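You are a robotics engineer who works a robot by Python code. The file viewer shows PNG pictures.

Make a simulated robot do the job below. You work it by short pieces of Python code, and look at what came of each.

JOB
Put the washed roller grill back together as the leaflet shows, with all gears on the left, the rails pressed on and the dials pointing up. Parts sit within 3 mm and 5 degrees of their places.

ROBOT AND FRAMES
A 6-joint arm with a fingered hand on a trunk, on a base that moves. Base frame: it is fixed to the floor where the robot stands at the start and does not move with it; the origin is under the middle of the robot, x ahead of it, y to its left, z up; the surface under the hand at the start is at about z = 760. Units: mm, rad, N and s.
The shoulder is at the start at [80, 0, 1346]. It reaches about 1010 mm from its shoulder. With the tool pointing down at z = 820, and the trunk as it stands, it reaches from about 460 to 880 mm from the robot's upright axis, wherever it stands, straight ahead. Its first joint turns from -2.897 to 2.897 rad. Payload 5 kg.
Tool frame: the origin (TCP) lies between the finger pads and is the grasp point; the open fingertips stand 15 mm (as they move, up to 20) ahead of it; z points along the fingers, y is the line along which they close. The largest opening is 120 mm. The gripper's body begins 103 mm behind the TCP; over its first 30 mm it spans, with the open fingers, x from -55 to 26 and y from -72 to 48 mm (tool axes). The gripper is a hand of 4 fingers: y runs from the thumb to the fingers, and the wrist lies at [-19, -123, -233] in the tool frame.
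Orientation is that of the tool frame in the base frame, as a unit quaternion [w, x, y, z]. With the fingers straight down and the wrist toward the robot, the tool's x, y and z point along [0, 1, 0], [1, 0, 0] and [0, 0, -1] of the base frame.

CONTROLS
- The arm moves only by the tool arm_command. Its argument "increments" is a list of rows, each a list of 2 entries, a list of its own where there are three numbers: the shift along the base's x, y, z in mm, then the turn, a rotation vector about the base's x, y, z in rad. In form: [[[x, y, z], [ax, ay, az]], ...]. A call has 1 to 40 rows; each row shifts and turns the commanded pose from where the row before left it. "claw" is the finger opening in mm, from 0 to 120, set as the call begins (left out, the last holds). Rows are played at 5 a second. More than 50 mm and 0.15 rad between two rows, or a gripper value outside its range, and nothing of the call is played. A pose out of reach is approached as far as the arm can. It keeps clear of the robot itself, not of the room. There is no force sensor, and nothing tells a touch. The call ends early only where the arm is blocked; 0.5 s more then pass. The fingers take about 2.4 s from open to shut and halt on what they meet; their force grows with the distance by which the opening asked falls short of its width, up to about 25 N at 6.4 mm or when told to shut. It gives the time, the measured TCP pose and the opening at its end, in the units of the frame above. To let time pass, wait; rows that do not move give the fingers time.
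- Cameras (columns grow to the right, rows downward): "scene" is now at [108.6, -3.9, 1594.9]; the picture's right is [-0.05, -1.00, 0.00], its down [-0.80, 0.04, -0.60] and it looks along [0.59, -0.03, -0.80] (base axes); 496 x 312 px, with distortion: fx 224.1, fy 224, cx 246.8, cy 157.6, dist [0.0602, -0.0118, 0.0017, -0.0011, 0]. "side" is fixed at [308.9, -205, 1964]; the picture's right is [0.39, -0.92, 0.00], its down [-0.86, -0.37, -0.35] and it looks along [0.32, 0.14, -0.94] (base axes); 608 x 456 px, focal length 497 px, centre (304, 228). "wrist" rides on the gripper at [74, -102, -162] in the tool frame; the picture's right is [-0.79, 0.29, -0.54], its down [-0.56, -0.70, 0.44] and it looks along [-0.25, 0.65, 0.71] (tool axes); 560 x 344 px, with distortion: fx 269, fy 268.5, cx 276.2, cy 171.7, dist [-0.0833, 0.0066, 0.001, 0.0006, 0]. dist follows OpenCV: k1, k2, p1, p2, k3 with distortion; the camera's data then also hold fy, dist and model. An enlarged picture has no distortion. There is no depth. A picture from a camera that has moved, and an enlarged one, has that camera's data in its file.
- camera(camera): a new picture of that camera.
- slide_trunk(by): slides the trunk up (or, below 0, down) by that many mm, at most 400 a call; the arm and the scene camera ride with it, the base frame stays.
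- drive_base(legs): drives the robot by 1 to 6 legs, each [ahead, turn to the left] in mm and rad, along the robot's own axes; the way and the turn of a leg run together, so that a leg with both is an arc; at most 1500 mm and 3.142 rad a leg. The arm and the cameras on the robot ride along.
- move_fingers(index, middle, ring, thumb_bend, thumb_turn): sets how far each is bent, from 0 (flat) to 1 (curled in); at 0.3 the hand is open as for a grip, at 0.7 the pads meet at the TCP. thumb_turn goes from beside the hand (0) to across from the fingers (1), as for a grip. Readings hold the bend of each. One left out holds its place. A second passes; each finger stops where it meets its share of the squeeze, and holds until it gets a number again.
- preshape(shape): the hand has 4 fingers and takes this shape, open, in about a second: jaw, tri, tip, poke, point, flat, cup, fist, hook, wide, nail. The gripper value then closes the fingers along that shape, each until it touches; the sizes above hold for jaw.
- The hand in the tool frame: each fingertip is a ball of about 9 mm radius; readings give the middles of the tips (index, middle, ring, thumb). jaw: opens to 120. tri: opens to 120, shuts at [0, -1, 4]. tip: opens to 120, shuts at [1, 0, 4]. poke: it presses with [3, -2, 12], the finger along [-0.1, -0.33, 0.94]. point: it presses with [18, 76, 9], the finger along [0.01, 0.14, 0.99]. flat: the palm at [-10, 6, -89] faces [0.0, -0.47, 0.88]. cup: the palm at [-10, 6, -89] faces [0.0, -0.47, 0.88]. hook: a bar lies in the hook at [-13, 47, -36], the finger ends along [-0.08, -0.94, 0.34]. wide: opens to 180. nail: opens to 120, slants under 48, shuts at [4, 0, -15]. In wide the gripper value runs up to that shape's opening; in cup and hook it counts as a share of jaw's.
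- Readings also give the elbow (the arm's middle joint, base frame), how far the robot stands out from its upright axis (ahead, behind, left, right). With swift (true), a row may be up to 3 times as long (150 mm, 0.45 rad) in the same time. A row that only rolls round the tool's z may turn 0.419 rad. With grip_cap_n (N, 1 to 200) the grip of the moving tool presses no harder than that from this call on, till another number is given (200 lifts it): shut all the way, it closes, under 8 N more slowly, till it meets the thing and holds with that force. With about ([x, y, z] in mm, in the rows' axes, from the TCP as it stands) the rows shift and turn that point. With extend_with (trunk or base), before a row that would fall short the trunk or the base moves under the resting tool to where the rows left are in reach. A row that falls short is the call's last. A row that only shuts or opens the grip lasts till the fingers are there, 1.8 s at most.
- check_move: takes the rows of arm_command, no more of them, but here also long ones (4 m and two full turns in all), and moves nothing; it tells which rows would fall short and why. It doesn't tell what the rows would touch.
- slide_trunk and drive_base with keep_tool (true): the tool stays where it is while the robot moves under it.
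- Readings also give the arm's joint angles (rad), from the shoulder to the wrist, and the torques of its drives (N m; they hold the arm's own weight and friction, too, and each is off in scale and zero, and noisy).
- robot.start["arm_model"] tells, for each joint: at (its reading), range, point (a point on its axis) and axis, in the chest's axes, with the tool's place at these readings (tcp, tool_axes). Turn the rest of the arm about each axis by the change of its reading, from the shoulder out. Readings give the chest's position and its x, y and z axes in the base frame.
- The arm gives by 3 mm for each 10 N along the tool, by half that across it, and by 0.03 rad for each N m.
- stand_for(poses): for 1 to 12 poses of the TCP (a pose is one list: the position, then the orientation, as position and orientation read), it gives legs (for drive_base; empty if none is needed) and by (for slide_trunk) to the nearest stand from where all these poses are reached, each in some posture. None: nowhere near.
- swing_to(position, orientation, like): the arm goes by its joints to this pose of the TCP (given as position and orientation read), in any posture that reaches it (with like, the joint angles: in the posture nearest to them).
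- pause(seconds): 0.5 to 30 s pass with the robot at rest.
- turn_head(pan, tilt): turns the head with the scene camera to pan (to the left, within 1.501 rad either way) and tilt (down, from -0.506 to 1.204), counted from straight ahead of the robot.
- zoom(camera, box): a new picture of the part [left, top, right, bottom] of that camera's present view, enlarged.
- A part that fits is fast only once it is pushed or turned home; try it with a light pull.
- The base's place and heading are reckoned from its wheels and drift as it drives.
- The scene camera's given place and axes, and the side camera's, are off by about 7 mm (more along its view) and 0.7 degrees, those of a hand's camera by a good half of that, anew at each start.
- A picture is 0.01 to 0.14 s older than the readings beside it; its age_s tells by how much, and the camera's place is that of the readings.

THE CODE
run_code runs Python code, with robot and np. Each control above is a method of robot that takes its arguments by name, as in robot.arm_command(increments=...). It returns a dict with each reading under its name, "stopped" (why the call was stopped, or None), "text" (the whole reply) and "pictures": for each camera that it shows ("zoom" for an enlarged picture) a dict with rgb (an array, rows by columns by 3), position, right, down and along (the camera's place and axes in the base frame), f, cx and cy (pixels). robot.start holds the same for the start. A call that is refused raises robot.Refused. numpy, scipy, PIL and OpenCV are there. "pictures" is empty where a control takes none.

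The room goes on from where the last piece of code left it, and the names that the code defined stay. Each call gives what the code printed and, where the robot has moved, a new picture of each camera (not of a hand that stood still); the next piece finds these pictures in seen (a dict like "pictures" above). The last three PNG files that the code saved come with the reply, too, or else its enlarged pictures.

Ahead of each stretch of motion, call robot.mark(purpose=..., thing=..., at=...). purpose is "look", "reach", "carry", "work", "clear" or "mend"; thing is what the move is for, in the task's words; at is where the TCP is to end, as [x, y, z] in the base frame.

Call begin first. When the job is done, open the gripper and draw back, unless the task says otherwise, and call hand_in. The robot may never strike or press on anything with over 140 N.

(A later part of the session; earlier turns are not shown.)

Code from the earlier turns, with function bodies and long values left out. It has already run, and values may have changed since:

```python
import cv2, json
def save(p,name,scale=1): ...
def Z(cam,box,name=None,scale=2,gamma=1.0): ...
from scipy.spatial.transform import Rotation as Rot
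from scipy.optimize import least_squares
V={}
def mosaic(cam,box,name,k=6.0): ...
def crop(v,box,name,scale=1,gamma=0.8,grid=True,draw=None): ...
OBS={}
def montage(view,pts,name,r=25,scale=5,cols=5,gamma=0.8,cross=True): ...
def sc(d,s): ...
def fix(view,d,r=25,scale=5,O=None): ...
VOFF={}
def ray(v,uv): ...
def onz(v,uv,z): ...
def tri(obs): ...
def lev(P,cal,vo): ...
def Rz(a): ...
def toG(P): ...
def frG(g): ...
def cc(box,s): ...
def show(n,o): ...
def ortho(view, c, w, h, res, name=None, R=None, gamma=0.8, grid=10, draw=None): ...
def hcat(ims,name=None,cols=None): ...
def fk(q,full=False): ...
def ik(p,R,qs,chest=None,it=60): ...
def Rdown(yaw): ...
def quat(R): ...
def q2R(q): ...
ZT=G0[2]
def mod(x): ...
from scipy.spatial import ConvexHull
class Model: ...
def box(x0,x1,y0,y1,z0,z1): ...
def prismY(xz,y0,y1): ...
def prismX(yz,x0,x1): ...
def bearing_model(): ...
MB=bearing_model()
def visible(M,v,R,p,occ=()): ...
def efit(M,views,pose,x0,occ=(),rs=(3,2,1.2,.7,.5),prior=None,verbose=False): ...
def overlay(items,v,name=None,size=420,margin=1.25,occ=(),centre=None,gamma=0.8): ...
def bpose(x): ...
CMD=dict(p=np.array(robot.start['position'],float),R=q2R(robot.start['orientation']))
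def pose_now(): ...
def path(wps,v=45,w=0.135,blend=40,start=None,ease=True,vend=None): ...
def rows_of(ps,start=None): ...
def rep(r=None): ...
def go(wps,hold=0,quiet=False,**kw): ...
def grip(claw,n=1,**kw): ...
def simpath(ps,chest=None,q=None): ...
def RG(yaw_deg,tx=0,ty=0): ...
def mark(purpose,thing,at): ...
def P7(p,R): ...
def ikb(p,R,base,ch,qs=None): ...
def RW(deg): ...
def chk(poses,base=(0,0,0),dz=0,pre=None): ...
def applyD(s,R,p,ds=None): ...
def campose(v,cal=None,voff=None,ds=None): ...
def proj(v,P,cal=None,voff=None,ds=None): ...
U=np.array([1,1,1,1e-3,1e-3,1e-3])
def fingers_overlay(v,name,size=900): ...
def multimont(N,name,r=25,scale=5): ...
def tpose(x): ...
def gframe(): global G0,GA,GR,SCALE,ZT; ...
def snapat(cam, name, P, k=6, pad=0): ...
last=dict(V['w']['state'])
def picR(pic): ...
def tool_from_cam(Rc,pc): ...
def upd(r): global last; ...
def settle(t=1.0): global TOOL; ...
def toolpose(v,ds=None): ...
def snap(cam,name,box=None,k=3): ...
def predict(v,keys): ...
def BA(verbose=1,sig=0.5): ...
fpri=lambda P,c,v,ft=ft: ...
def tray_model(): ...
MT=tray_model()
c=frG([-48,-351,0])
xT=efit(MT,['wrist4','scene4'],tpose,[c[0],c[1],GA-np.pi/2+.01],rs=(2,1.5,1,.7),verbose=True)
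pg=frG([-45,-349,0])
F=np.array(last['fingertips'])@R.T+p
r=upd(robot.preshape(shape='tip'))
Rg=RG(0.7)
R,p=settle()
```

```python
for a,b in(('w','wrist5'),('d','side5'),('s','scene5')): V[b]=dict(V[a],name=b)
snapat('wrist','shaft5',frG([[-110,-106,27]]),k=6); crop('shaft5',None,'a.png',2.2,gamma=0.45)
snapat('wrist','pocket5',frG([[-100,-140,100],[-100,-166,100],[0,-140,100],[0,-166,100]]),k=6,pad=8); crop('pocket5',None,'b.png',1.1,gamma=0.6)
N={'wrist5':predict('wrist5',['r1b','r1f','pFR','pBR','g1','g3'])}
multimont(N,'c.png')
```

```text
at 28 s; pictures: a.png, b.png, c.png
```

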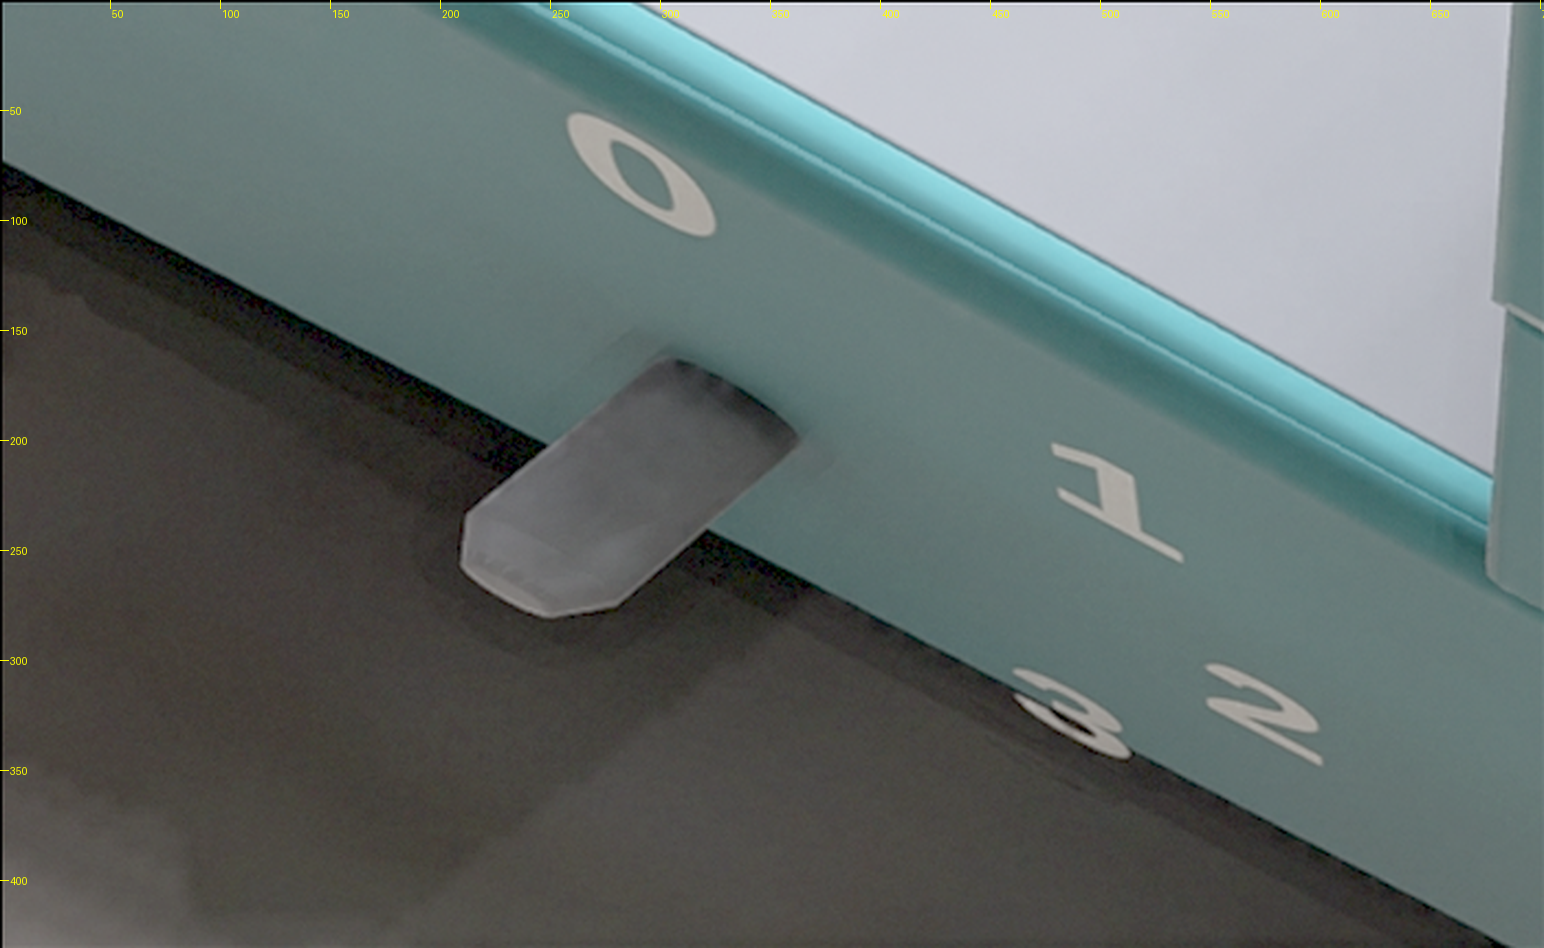

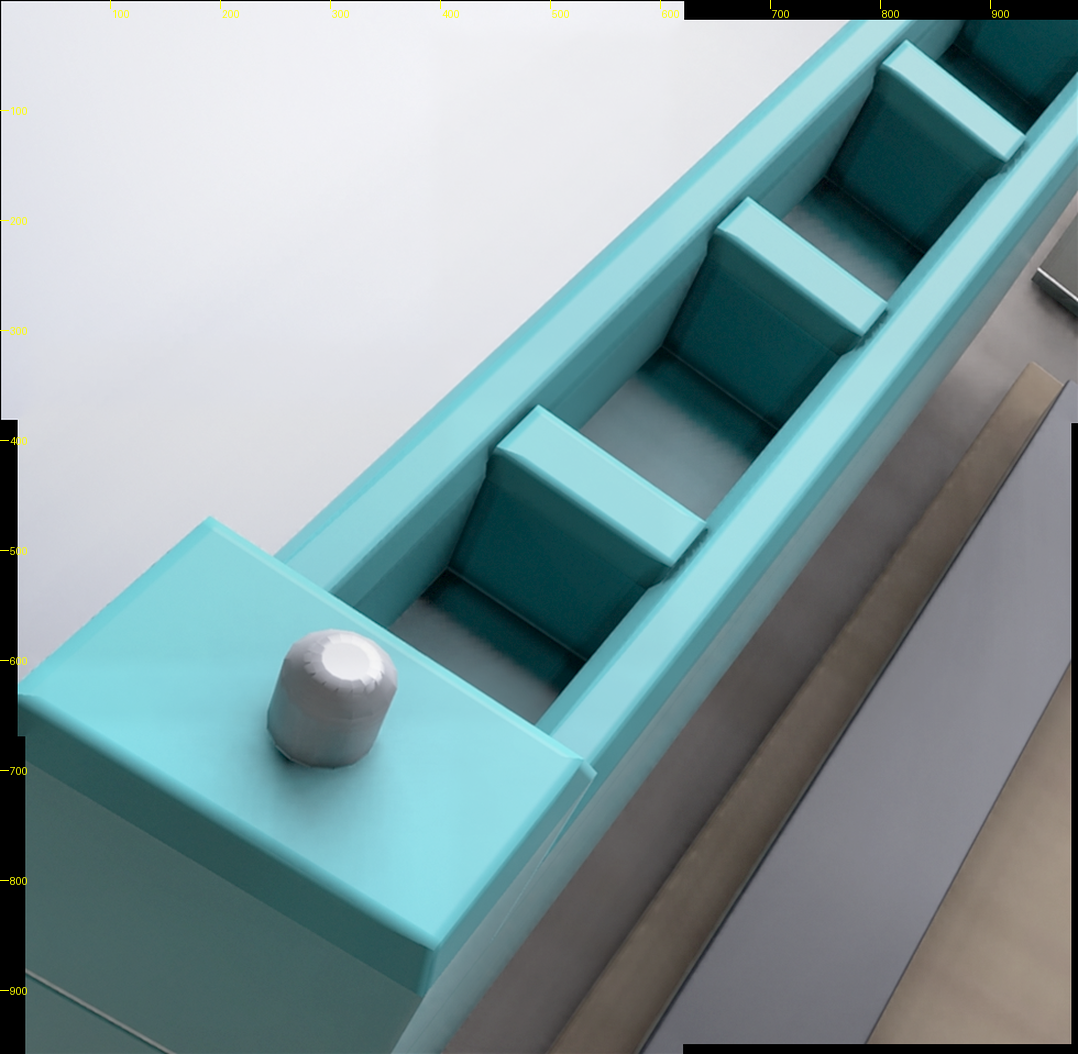

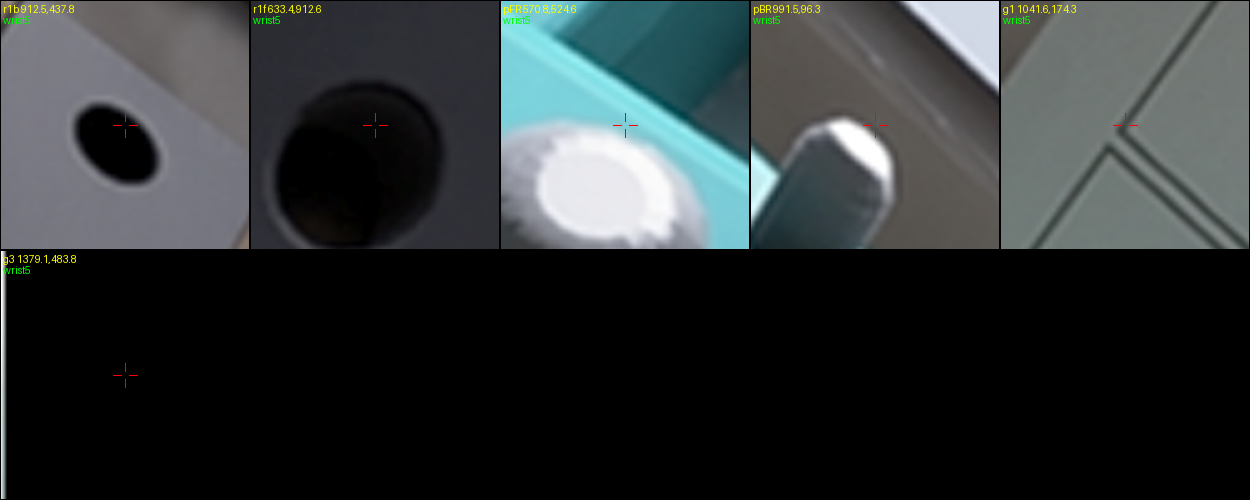

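```python
N['wrist5'].pop('g3'); OBS['wrist5']=N['wrist5']
fix('wrist5',dict(r1b=(117,144),r1f=(358,168),pFR=(593,194),pBR=(857,143),g1=(1114,139)))
BA(); VOFF['pocket5']=VOFF['shaft5']=VOFF['wrist5']
A=cc([0,0],1.1)
for n,uv,z in [('post bl',(210,517),116),('post br',(583,758),116),('post fr',(436,945),116),('post fl',(20,692),116),('d1 fl',(497,449),100),('d1 bl',(539,405),100),('d1 br',(707,523),100),('d1 fr',(673,566),100),('d2 fl',(717,233),100),('d2 bl',(749,197),100),('d2 br',(887,299),100),('d2 fr',(865,336),100),('d3 fl',(882,66),100),('d3 br',(1026,133),100),('p1 bot',(448,570),84.5),('p2 bot',(662,346),84.5),('p3 bot',(826,178),84.5),('wall in top',(330,595),100),('wall out top',(285,562),100),('rwall in',(550,735),100),('rwall out',(583,757),100)]:
    print(n,toG(onz('pocket5',A(*uv),ZT+z)))
S5=cc([0,0],2.2); 
for n,o in dict(zero={'shaft5':S5(642,175),'side0':(1860+178/3,1050+592/3),'scene0':(1190+208/5,330+761/5)},tip={'shaft5':S5(513,590),'side0':(1860+159/3,1050+701/3),'scene0':(1190+209/5,330+906/5)},base={'shaft5':S5(730,410),'side0':(1860+172/3,1050+642/3),'scene0':(1190+197/5,330+854/5)},
  d1fl={'pocket5':A(497,449),'side0':(1860+578/3,1050+229/3),'scene0':(1190+440/5,330+238/5)},post={'pocket5':A(436,945),'side0':(1860+654/3,1050+577/3),'scene0':(1190+689/5,330+421/5)},floor={'shaft5':S5(1492,478),'side0':(1860+422/3,1050+622/3),'scene0':(1190+436/5,330+682/5)}).items(): show(n,o)
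```

```text
side0 rms 0.18 {}
scene0 rms 0.31 {}
wrist0 rms 0.96 {'aL1': (-2.6, -1.1)}
wrist1 rms 0.35 {}
side1 rms 0.16 {}
scene1 rms 0.2 {}
wrist2 rms 0.27 {}
side2 rms 0.06 {}
scene2 rms 0.2 {}
scene3 rms 0.13 {}
side3 rms 0.1 {}
wrist3 rms 0.23 {}
scene4 rms 0.16 {}
side4 rms 0.09 {}
wrist4 rms 0.31 {}
wrist5 rms 0.25 {}
wrist1 known err mm [-0.63 -0.33]
wrist1 known err mm [-1.38  0.31]
wrist1 known err mm [0.43 0.45]
side [-0.81 -1.57  2.63  1.3  -1.49  7.54] sd [1.32 1.49 1.46 1.32 1.15 1.38]
scene [-1.34  7.79  2.5  -0.97 -8.51 -8.04] sd [1.03 1.21 1.32 1.48 1.41 1.71]
wrist [ 2.3  -1.54 -3.81 -4.98  1.83 -2.18] sd [0.54 0.51 0.69 1.25 1.53 1.6 ]
scene0 [ 0.03  0.19 -0.1   0.14  0.05  0.14]
wrist0 [-0.21 -0.01 -0.64 -0.09 -0.65  2.7 ]
wrist1 [ 0.52  0.21  0.96 -0.51  1.08 -0.11]
scene1 [-0.21  0.02  0.11 -0.14 -0.09  0.46]
wrist2 [-0.04 -0.55 -1.18  0.27 -1.02 -0.09]
scene2 [ 0.03 -0.05  0.   -0.04 -0.17  0.12]
scene3 [-0.02 -0.01 -0.01 -0.16  0.22 -0.04]
wrist3 [ 0.27 -0.17  0.06 -0.92  0.9  -1.39]
scene4 [ 0.04 -0.11 -0.13  0.34  0.06  0.13]
wrist4 [-1.54  0.21  0.45  0.74  0.41  0.29]
wrist5 [ 0.67  0.19  0.36  0.44 -0.51 -1.23]
T1 [  -4.99  -26.31 -155.46] [0.55 0.49 0.95]
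pBR [ 809.43 -140.72  887.74] [0.64 0.61 0.83]
pFL [588.4  139.67 887.8 ] [0.62 0.58 0.84]
G [698.92  -0.51 764.35] 6.05129755660697 302.0187642286741
post bl [ -87.37 -138.06  116.  ]
post br [ -87.28 -163.89  116.  ]
post fr [-103.42 -163.91  116.  ]
post fl [-103.38 -138.38  116.  ]
d1 fl [ -57.84 -143.3   100.  ]
d1 bl [ -51.64 -143.18  100.  ]
d1 br [ -51.64 -159.05  100.  ]
d1 fr [ -57.45 -159.14  100.  ]
d2 fl [ -22.45 -143.51  100.  ]
d2 bl [ -15.79 -143.26  100.  ]
d2 br [ -15.45 -158.69  100.  ]
d2 fr [ -21.56 -159.29  100.  ]
d3 fl [  13.53 -143.38  100.  ]
d3 br [  20.45 -158.8   100.  ]
p1 bot [ -59.36 -143.85   84.5 ]
p2 bot [ -23.45 -143.8    84.5 ]
p3 bot [  12.18 -144.02   84.5 ]
wall in top [ -77.4  -142.31  100.  ]
wall out top [ -77.14 -138.63  100.  ]
rwall in [ -77.18 -160.03  100.  ]
rwall out [ -77.22 -162.84  100.  ]
zero [-105.58 -104.79   50.92] [array([-0.2,  2. ]), array([0. , 0.1]), array([-0.2, -0.2])]
tip [-114.95 -105.16   27.9 ] [array([ 3.6, -2.9]), array([-0.7,  0.5]), array([0.3, 0. ])]
base [-105.89 -105.01   27.37] [array([-4.3,  3. ]), array([ 0.8, -0.6]), array([-0.3, -0.1])]
d1fl [ -57.59 -143.13   99.44] [array([-1.7,  1. ]), array([0.3, 0.1]), array([-0.1, -0.3])]
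post [-103.46 -164.02  115.26] [array([-1.4,  5.9]), array([-0.3, -0.6]), array([ 0. , -0.3])]
floor [-103.02 -136.38   60.02] [array([6.2, 4.2]), array([-1.5,  0.4]), array([-0.1, -0.6])]
at 28 s; pictures: none, as the robot has not moved
```

```python
def grill_model(step=1.0):
    P=[]; zt=99.5; zb=84; cz=3.6
    for s in(1,-1):
        P.append(prismX([(s*y,z) for y,z in[(137,zb),(143.8,zb),(143.8,zt-cz),(142.2,zt),(138.6,zt),(137,zt-cz)]],-85.5,85.5))
        P.append(prismX([(s*y,z) for y,z in[(158.2,zb),(165,zb),(165,zt-cz),(163.4,zt),(159.8,zt),(158.2,zt-cz)]],-85.5,85.5))
        for c in(-54,-18,18,54): P.append(prismY([(c-4.6,zb),(c+4.6,zb),(c+4.6,zt-cz),(c+3,zt),(c-3,zt),(c-4.6,zt-cz)],s*143.1,s*158.9))
        for e in(1,-1): P.append(box(e*85.5,e*105,s*137,s*165,zb,112)+box(e*87.1,e*103.4,s*138.3,s*163.8,115.5,115.5))
        P.append(box(-105,105,s*137,s*165,58,zb))
    P.append(box(-105,105,-165,165,5,58)); P.append(box(99,105,-137,137,58,74))
    return Model(P,step,skip=lambda p:(p[:,2]<83))
MG=grill_model()
def handocc(v,r=1.0):
    R,t=toolpose(v); ft=np.array(V[v]['state']['fingertips'])
    if V[v]['cam']=='wrist':
        def occ(Pw,c):
            uv=proj(v,Pw); xy=(uv-[V[v]['cx'],V[v]['cy']])/V[v]['f']; px=xy*269+[276.2,171.7]
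            poly=np.array([[560,80],[350,88],[295,125],[250,180],[235,245],[235,275],[280,305],[320,310],[400,255],[480,344],[560,344]],np.float32)
            from matplotlib.path import Path
            return Path(poly).contains_points(px)
        return occ
    return lambda Pw,c:np.zeros(len(Pw),bool)
HANDPOLY=np.array([[700,60],[350,88],[295,125],[250,180],[235,245],[235,275],[280,305],[320,310],[400,255],[480,400],[700,400]],np.float32)
def handocc(v,poly=None):
    poly=HANDPOLY if poly is None else poly
    def occ(Pw,c):
        if V[v]['cam']!='wrist': return np.zeros(len(Pw),bool)
        px=(proj(v,Pw)-[V[v]['cx'],V[v]['cy']])/V[v]['f']*269+[276.2,171.7]
        return np.array([cv2.pointPolygonTest(poly,(float(a),float(b)),False)>0 for a,b in px])
    return occ
def locate(v,occ=(),rs=(2,1.5,1,.6),prior=(1.5,1.5,1.5,3,3,3),M=None,also=(),keep=False):
    if not keep: VOFF[v]=np.zeros(6)
    c=campose(v)[1]
    def pose(x):
        Q=Rot.from_rotvec(x[3:]*1e-3).as_matrix(); return Q.T@GR,Q.T@(G0-c-x[:3])+c
    x=efit(M or MG,[v],pose,np.zeros(6),occ=list(occ)+[handocc(v)],rs=rs,prior=np.array(prior)/4.,verbose=True)
    VOFF[v]=VOFF.get(v,np.zeros(6))+x*U
    for a in also: VOFF[a]=VOFF[v]
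    print(v,'voff',VOFF[v]/U)
locate('w'); print(VOFF['wrist5']/U)
overlay([(MG,GR,G0)],'w','a.png',size=1100,centre=frG([[-105,-137,115],[105,-165,115]]),occ=[handocc('w')])
overlay([(MG,GR,G0)],'side0','b.png',size=1300,centre=frG([[-105,165,115],[105,137,115]]))
ortho('w',frG([-49,-243,18]),80,80,10,'c.png',R=GR,gamma=.6);
```

```text
med 0.054 n 691
w voff [  0.74   1.76  -1.03 -11.5   -7.17  -0.05]
[ 0.67  0.19  0.36  0.44 -0.51 -1.23]
at 28 s; pictures: a.png, b.png, c.png
```

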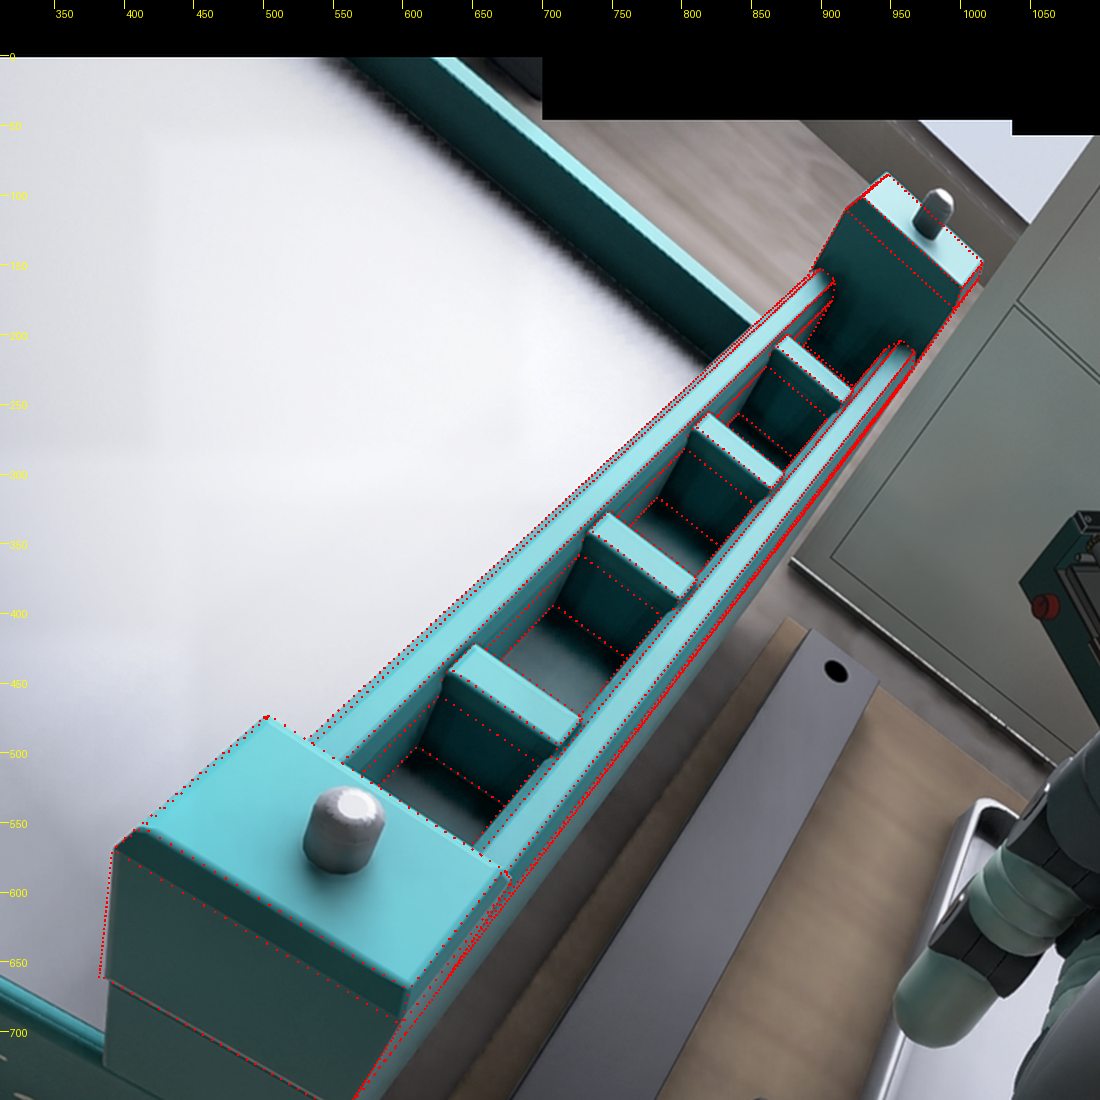

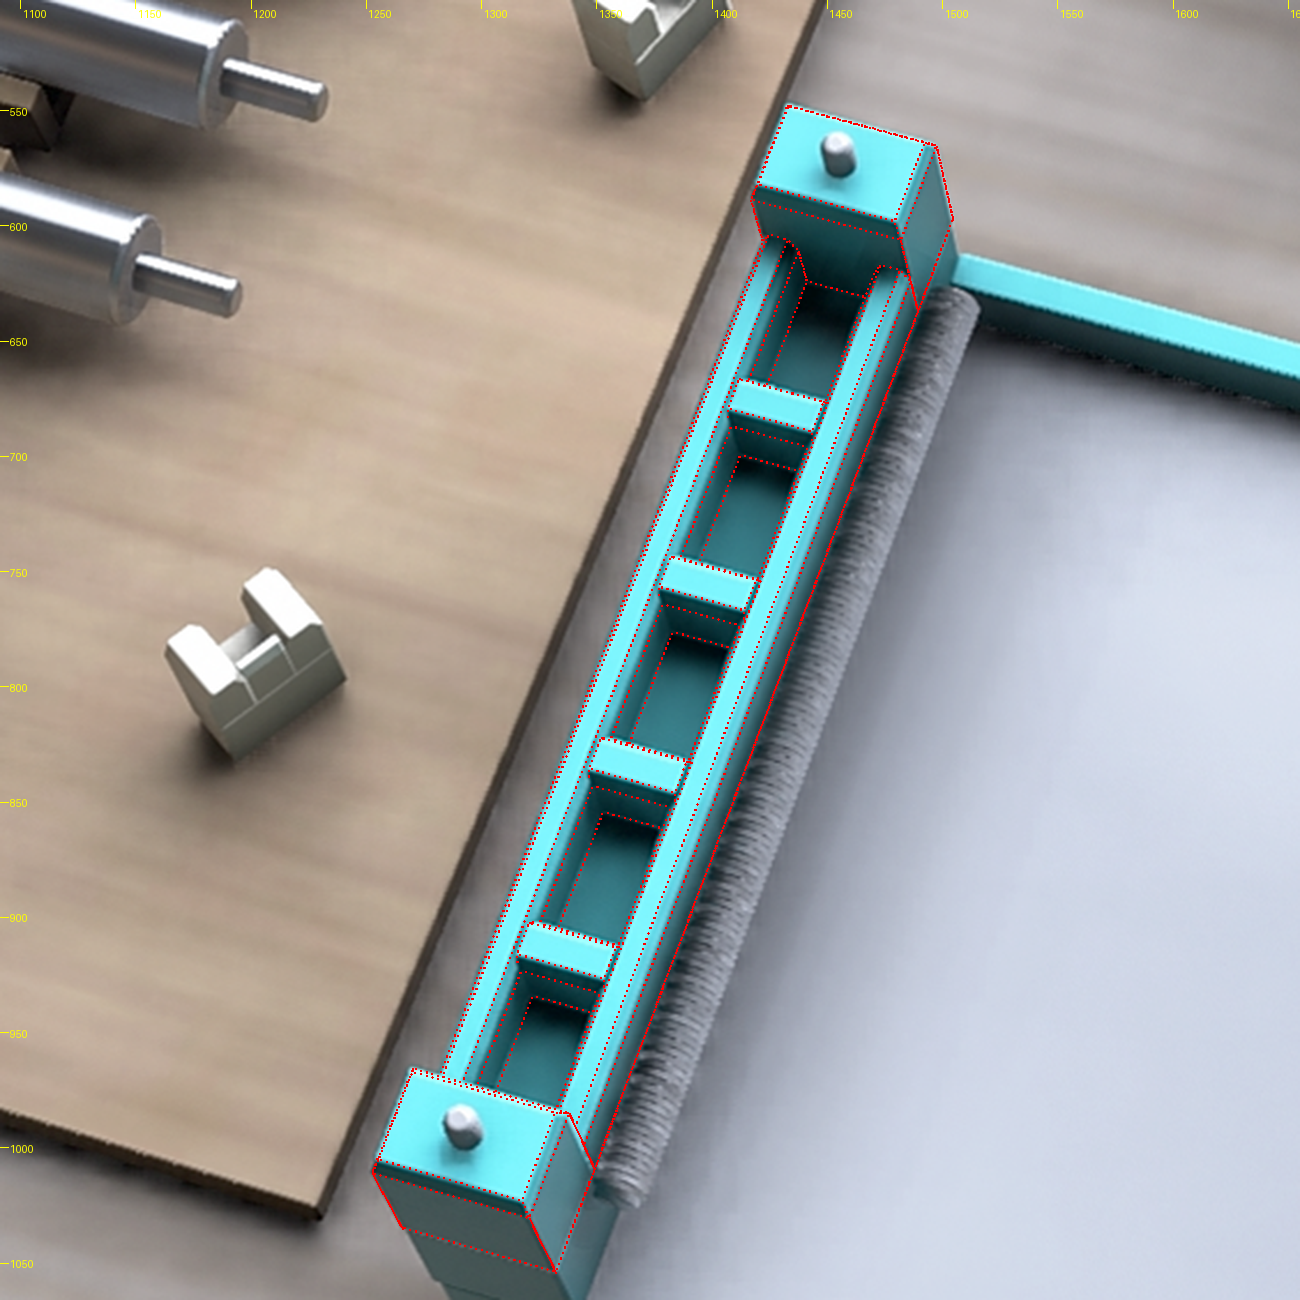

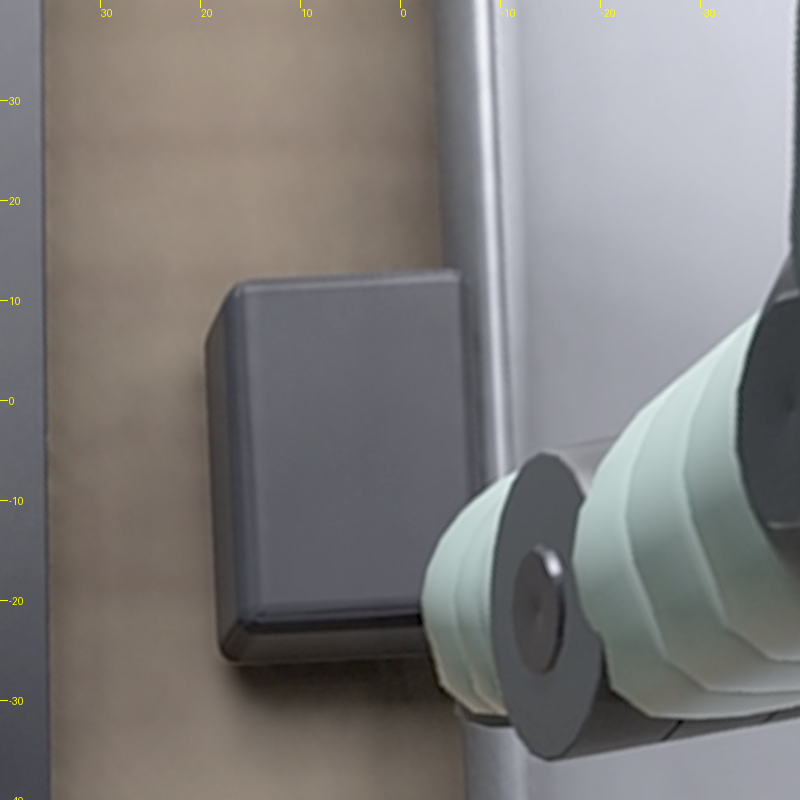

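```python
class Model:
    def __init__(s,parts,step=1.0,skip=None):
        s.pl=[];E=[];off=0; allv=np.concatenate([np.array(P,float) for P in parts])
        for P in parts:
            P=np.array(P,float); h=ConvexHull(P); s.pl.append(np.unique(np.round(h.equations,6),axis=0))
            for i,(sim,nb) in enumerate(zip(h.simplices,h.neighbors)):
                for j in range(3):
                    if nb[j]>i and h.equations[i,:3]@h.equations[nb[j],:3]<0.999:
                        a,b=[sim[k] for k in range(3) if k!=j]; E.append((a+off,b+off))
            off+=len(P)
        I=[]
        for a,b in E:
            n=max(1,int(np.linalg.norm(allv[b]-allv[a])/step))
            I+=[(a,b,t) for t in (np.arange(n)+.5)/n]
        I=np.array(I); s.a=I[:,0].astype(int); s.b=I[:,1].astype(int); s.t=I[:,2:]
        P=s.pts(parts); _,i=np.unique(np.round(P,1),axis=0,return_index=True)
        if skip is not None: i=i[~skip(P[i])]
        s.a,s.b,s.t=s.a[i],s.b[i],s.t[i]; s.P=P[i]; D=allv[s.b]-allv[s.a]; s.D=D/np.linalg.norm(D,axis=1)[:,None]
    def pts(s,parts):
        v=np.concatenate([np.array(P,float) for P in parts]); return v[s.a]*(1-s.t)+v[s.b]*s.t
    hidden=MB.__class__.hidden
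def search(M,v,R,p,r,occ=()):
    m=visible(M,v,R,p,occ)
    if m.sum()<5: return None
    Pw=M.P[m]@R.T+p; uv=proj(v,Pw); d=proj(v,Pw+M.D[m]@R.T*0.5)-uv; d/=np.linalg.norm(d,axis=1)[:,None]+1e-9; n=np.stack([-d[:,1],d[:,0]],1)
    Rc,pc=campose(v); k=V[v]['f']/((Pw-pc)@Rc[:,2]); rr=np.maximum(r*k,1.5); u=np.linspace(-1,1,25); ts=rr[:,None]*u
    lo=np.maximum(np.floor(uv.min(0)-rr.max()-8).astype(int),0); hi=np.ceil(uv.max(0)+rr.max()+8).astype(int)
    raw=V[v]['rgb'][lo[1]:hi[1],lo[0]:hi[0]]
    img=cv2.GaussianBlur(((raw/255.)**0.7).astype(np.float32),(0,0),max(0.7,np.median(rr)/8))
    blk=cv2.dilate((raw.max(2)==0).astype(np.uint8),np.ones((9,9),np.uint8))
    def samp(o):
        acc=0
        for tt in(-1.5,0,1.5):
            q=(uv[:,None]+n[:,None]*(ts+o)[...,None]+d[:,None]*tt-0.5-lo).astype(np.float32)
            acc=acc+cv2.remap(img,q[...,0],q[...,1],cv2.INTER_LINEAR,borderMode=cv2.BORDER_REPLICATE)
        return acc/3
    g=np.linalg.norm(samp(.7)-samp(-.7),axis=2); gw=np.sqrt(g)*np.exp(-0.5*u**2*0.8)
    j=np.clip(gw.argmax(1),1,23); I=np.arange(len(j)); a,b,c=g[I,j-1],g[I,j],g[I,j+1]
    ok=(b>=a)&(b>=c); t=ts[I,j]+np.clip(0.5*(a-c)/(a-2*b+c-1e-9),-1,1)*rr/12
    w=np.sqrt(np.minimum(b/0.04,1))*ok*(b>0.008)
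    q=(uv-lo).astype(int); w*=1-blk[np.clip(q[:,1],0,blk.shape[0]-1),np.clip(q[:,0],0,blk.shape[1]-1)]*(raw.mean()>0)
    return (v,m,uv+n*t[:,None],n,w/k*np.minimum(1,k/3)**.5)
def efit(M,views,pose,x0,occ=(),rs=(3,2,1.2,.7,.5),prior=None,verbose=False,pm=None):
    x=np.array(x0,float); pm=x.copy() if pm is None else np.array(pm)
    for r in rs:
      for rep_ in range(2):
        R,p=pose(x); dat=[d for d in(search(M,v,R,p,r,[o(v) if getattr(o,'perview',0) else o for o in occ]) for v in views) if d]
        n=sum((d[4]>0).sum() for d in dat); fs=max(r/3,0.15)
        def res(y):
            R,p=pose(y); e=np.concatenate([((proj(v,M.P[m]@R.T+p)-u)*nn).sum(1)*w for v,m,u,nn,w in dat])
            e=np.sign(e)*fs*np.sqrt(np.log1p((e/fs)**2))/0.15*np.sqrt(12/max(n,12))
            return e if prior is None else np.r_[e,(y-pm)/np.array(prior)]
        s=least_squares(res,x,x_scale='jac'); x=s.x
    efit.sd=np.sqrt(np.diag(np.linalg.pinv(s.jac.T@s.jac)))
    R,p=pose(x); e=np.concatenate([(((proj(v,M.P[m]@R.T+p)-u)*nn).sum(1)*w)[w>0] for v,m,u,nn,w in dat]); efit.q=(np.abs(e)<0.15).sum()/sum(len(d[4]) for d in dat)
    if verbose: print('med',np.median(np.abs(e)).round(3),'n',n,'q',round(efit.q,2),'sd',efit.sd)
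    return x
handocc.perview=1
GP=dict(yi=137.3,y1=143.8,y2=158.2,yo=164.7,c=1.5,cz=4,zt=99.5,zb=84,dh=4.6,dt=3,dy=7.9,xi=85.5,xo=105,pz=115.5,pcz=3.5,pcx=1.6,pcy=1.3,pitch=36)
def gparts(g):
    P=[]; zt,zb,cz,c=g['zt'],g['zb'],g['cz'],g['c']; xi,xo,yi,yo=g['xi'],g['xo'],g['yi'],g['yo']
    for s in(1,-1):
        for a,b in((yi,g['y1']),(g['y2'],yo)): P.append(prismX([(s*y,z) for y,z in[(a,zb),(b,zb),(b,zt-cz),(b-c,zt),(a+c,zt),(a,zt-cz)]],-xi,xi))
        for k in(-1.5,-.5,.5,1.5):
            x=k*g['pitch'];h,t=g['dh'],g['dt']; P.append(prismY([(x-h,zb),(x+h,zb),(x+h,zt-cz),(x+t,zt),(x-t,zt),(x-h,zt-cz)],s*(151-g['dy']),s*(151+g['dy'])))
        for e in(1,-1): P.append(box(e*xi,e*xo,s*yi,s*yo,zb,g['pz']-g['pcz'])+[[e*x,s*y,g['pz']] for x in(xi+g['pcx'],xo-g['pcx']) for y in(yi+g['pcy'],yo-g['pcy'])])
        P.append(box(-xo,xo,s*yi,s*yo,58,zb))
    P.append(box(-xo,xo,-yo,yo,5,58)); P.append(box(99,xo,-yi,yi,58,74))
    return P
def dimfit(D,partsf,views,R,p,skip=None,rs=(1,.7,.5,.4),sd=0.6,occ=(),step=1.0):
    ks=list(D); x0=np.array([D[k] for k in ks],float); x=x0.copy()
    for r in rs:
        M=Model(partsf(dict(zip(ks,x))),step,skip); dat=[d for d in(search(M,v,R,p,r,[handocc(v)]+list(occ)) for v in views) if d]
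        def res(y):
            P=M.pts(partsf(dict(zip(ks,y))))@R.T+p
            return np.r_[np.concatenate([((proj(v,P[m])-u)*nn).sum(1)*w for v,m,u,nn,w in dat]),(y-x0)/sd*0.15]
        x=least_squares(res,x,loss='cauchy',f_scale=0.2).x
    return dict(zip(ks,[round(float(a),2) for a in x]))
gskip=lambda p:p[:,2]<83
GP=dimfit(GP,gparts,['pocket5','wrist5','wrist3','wrist4','wrist2','wrist1','wrist0','side0'],GR,G0,gskip); print(GP)
MG=Model(gparts(GP),1.0,gskip)
def locate(v,occ=(),rs=(2,1.5,1,.6,.4),prior=(1.0,1.0,1.0,1.5,1.5,2),M=None,also=(),keep=False):
    if not keep: VOFF[v]=np.zeros(6)
    c=campose(v)[1]
    def pose(x):
        Q=Rot.from_rotvec(x[3:]*1e-3).as_matrix(); return Q.T@GR,Q.T@(G0-c-x[:3])+c
    x=efit(M or MG,[v],pose,np.zeros(6),occ=list(occ)+[handocc],rs=rs,prior=prior,verbose=True)
    VOFF[v]=VOFF.get(v,np.zeros(6))+x*U
    for a in also: VOFF[a]=VOFF[v]
    print(v,'voff',VOFF[v]/U)
locate('w'); print(VOFF['wrist5']/U)
overlay([(MG,GR,G0)],'pocket5','a.png',size=1100,centre=frG([[-105,-137,115],[20,-165,100]]),occ=[handocc('pocket5')])
overlay([(MG,GR,G0)],'wrist3','b.png',size=1100,centre=frG([[-30,-137,100],[40,-165,100]]),occ=[handocc('wrist3')])
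ortho('wrist5',frG([-49,-243,18]),80,80,10,'c.png',R=GR,gamma=.6);
```

```text
{'yi': 137.04, 'y1': 143.64, 'y2': 158.61, 'yo': 164.61, 'c': 1.46, 'cz': 2.88, 'zt': 99.65, 'zb': 83.71, 'dh': 4.86, 'dt': 3.23, 'dy': 7.96, 'xi': 85.41, 'xo': 105.19, 'pz': 115.49, 'pcz': 2.84, 'pcx': 1.59, 'pcy': 0.77, 'pitch': 35.9}
med 0.028 n 783 q 0.31 sd [0.23 0.24 0.38 1.43 1.32 0.85]
w voff [ 0.65  0.04  0.56 -0.01 -0.41  0.23]
[ 0.67  0.19  0.36  0.44 -0.51 -1.23]
at 28 s; pictures: a.png, b.png, c.png
```

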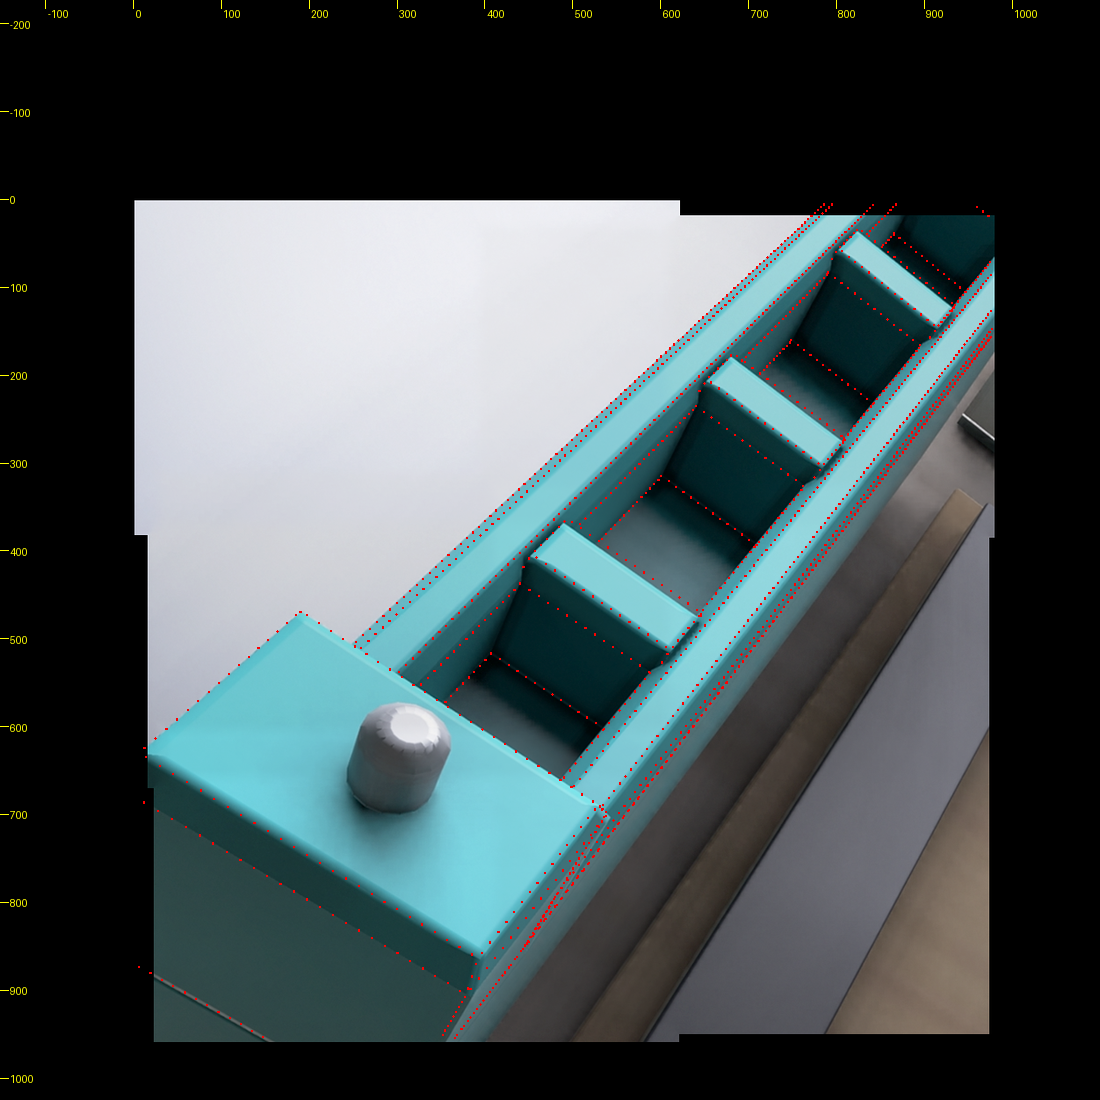

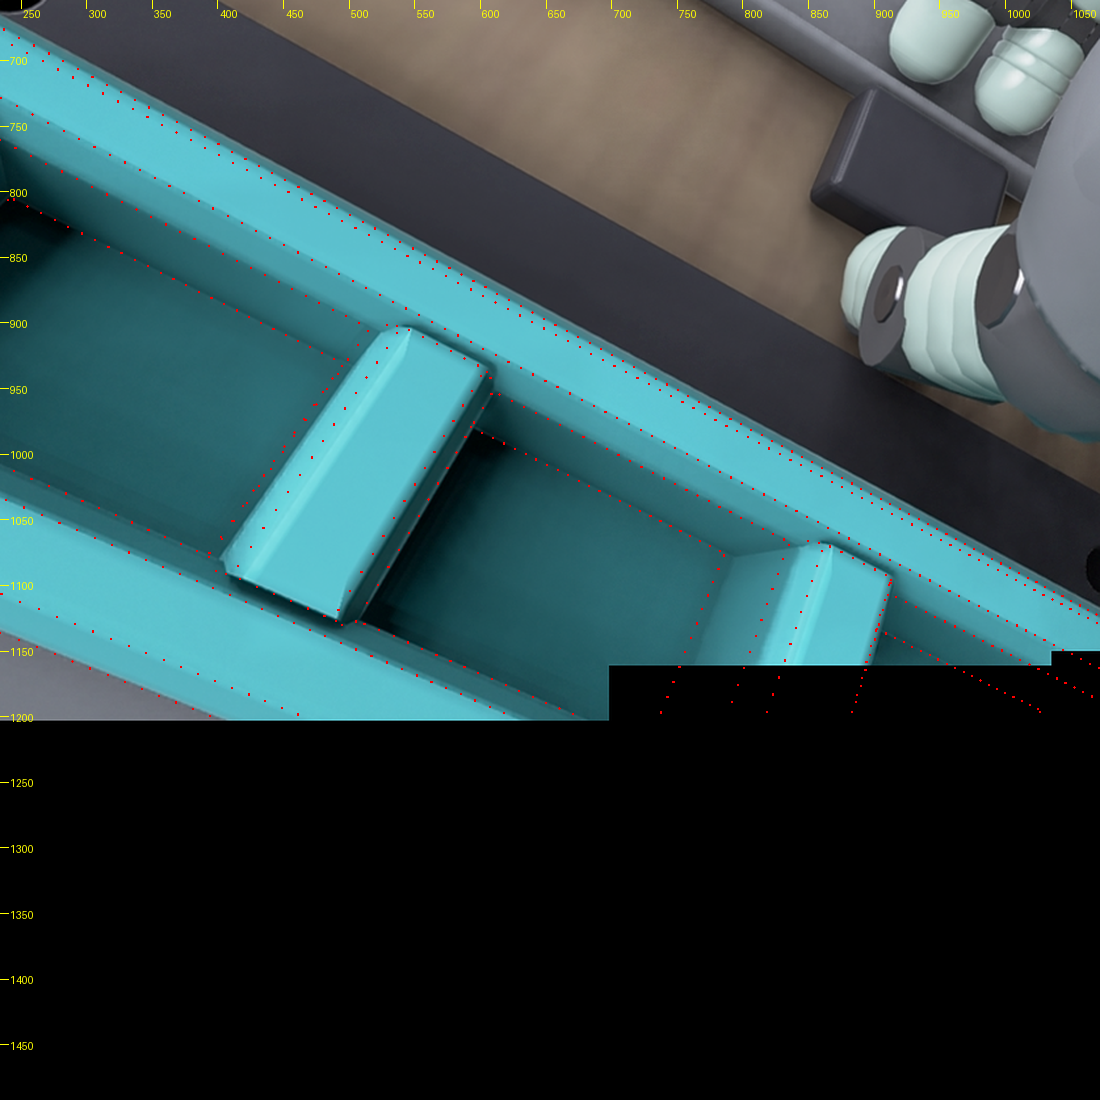

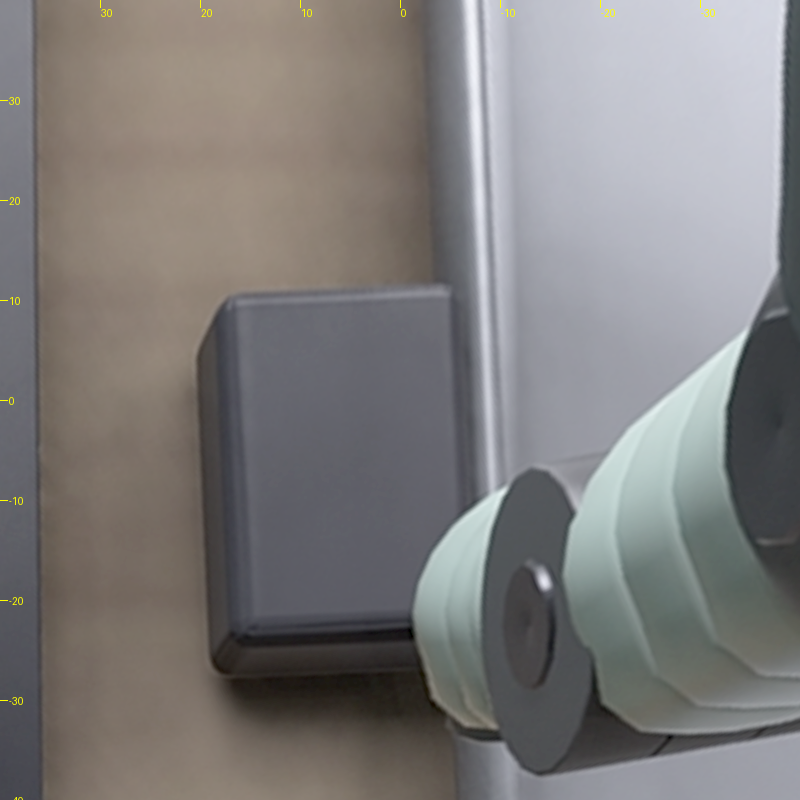

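```python
Rg=RG(2.2); pg=frG([-54.8,-237.3,18.3])
mark('reach','tray',pg)
go([(pg+[0,0,16],Rg,12),(pg,Rg,8)],blend=5); print(last['fingertips'],last['joint torques'])
R,p=settle(); print(toG(p))
snapat('wrist','w',frG([[-90,-215,18],[-20,-215,18],[-20,-260,18],[-90,-260,18]]),k=4)
fingers_overlay('w','a.png');
```

```text
t 29.0 stop None pos [ 668.2 -243.3  784.4] G [ -56.15 -238.2    20.05] err [-1.25 -1.04  1.75] [ 1.72 -4.13 -3.92] w 46.4 chest [-0.6, 0.8, 1345.7]
[[-0.7, 32.1, 5.6], [-11.5, -4.6, -55.0], [-32.8, -7.9, -65.5], [-0.2, -34.3, 4.2]] [0.19, 18.42, 0.35, 7.44, 0.63, 0.88, 0.16]
[ -56.36 -237.36   19.52]
[38, -20, 540, 482] 1.792828685258964 [[342.21  84.46]
 [548.73 161.35]
 [698.18 230.4 ]
 [237.05 376.02]]
at 29 s; pictures: scene, wrist, side, a.png
```

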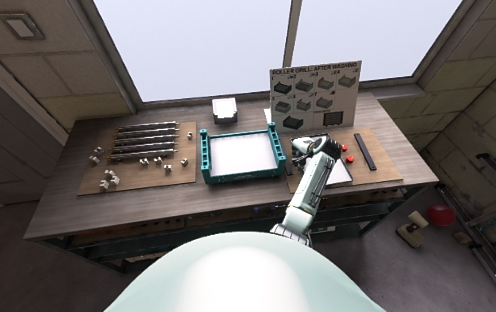

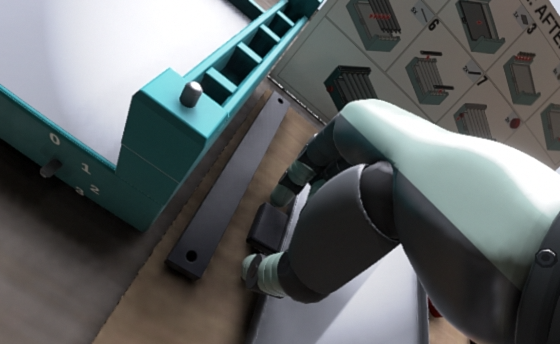

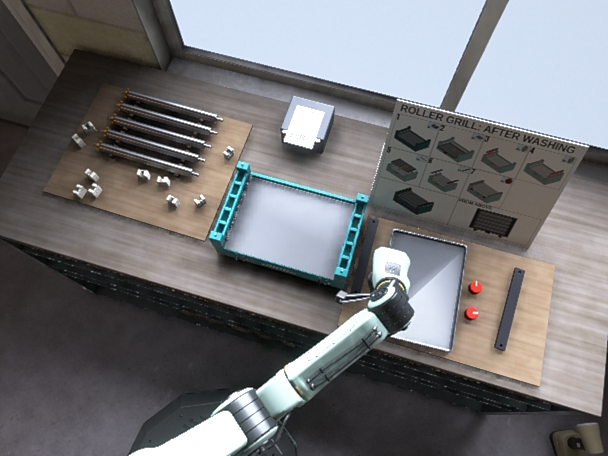

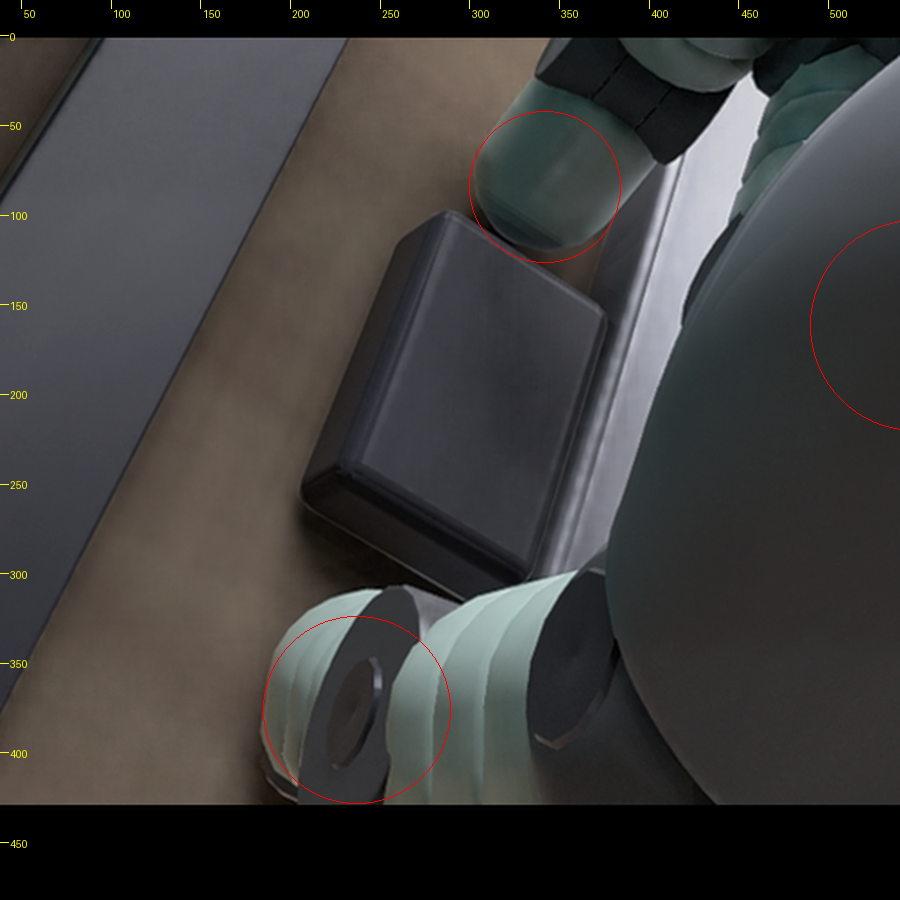

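```python
grip(0)
mark('carry','tray',frG([-105,0,73]))
go([(CMD['p']+[0,0,42],None,10)]); print(last['fingertips'],last['joint torques'])
R,p=settle(); print(toG(p))
snap('wrist','w',[150,90,500,344],k=2.5); snapat('scene','s',frG([[-190,-200,30],[90,-200,30],[90,-480,30],[-190,-480,30]]),k=6,pad=5);snapat('side','d',frG([[-190,-200,30],[90,-200,30],[90,-480,30],[-190,-480,30]]),k=6,pad=5)
crop('w',None,'a.png',1.2); crop('s',None,'b.png',2);
```

```text
t 29.7 stop None pos [ 670.2 -242.9  784.8] G [ -54.12 -238.02   20.45] err [ 0.75 -0.64  2.15] [ 1.92 -6.95 -3.92] w 34.4 chest [-0.4, 0.8, 1345.6]
[[-0.2, 28.1, 4.6], [-11.9, -4.3, -55.9], [-32.8, -7.9, -65.5], [0.5, -27.9, 3.9]] [0.56, 0.93, 0.95, 0.58, 1.0]
t 31.4 stop None pos [ 668.6 -243.4  824.5] G [ -55.76 -238.34   60.15] err [-0.85 -1.14 -0.15] [ 4.54 -3.93 -3.92] w 27.6 chest [0.4, -0.2, 1345.7]
[[1.0, 24.0, 5.0], [-11.5, -2.9, -69.3], [-33.0, -6.3, -77.6], [0.7, -23.5, 3.1]] [0.2, 22.09, 0.73, 9.58, 1.17, 1.31, 0.06]
[ -55.99 -238.07   61.3 ]
at 31 s; pictures: scene, wrist, side, a.png, b.png
```

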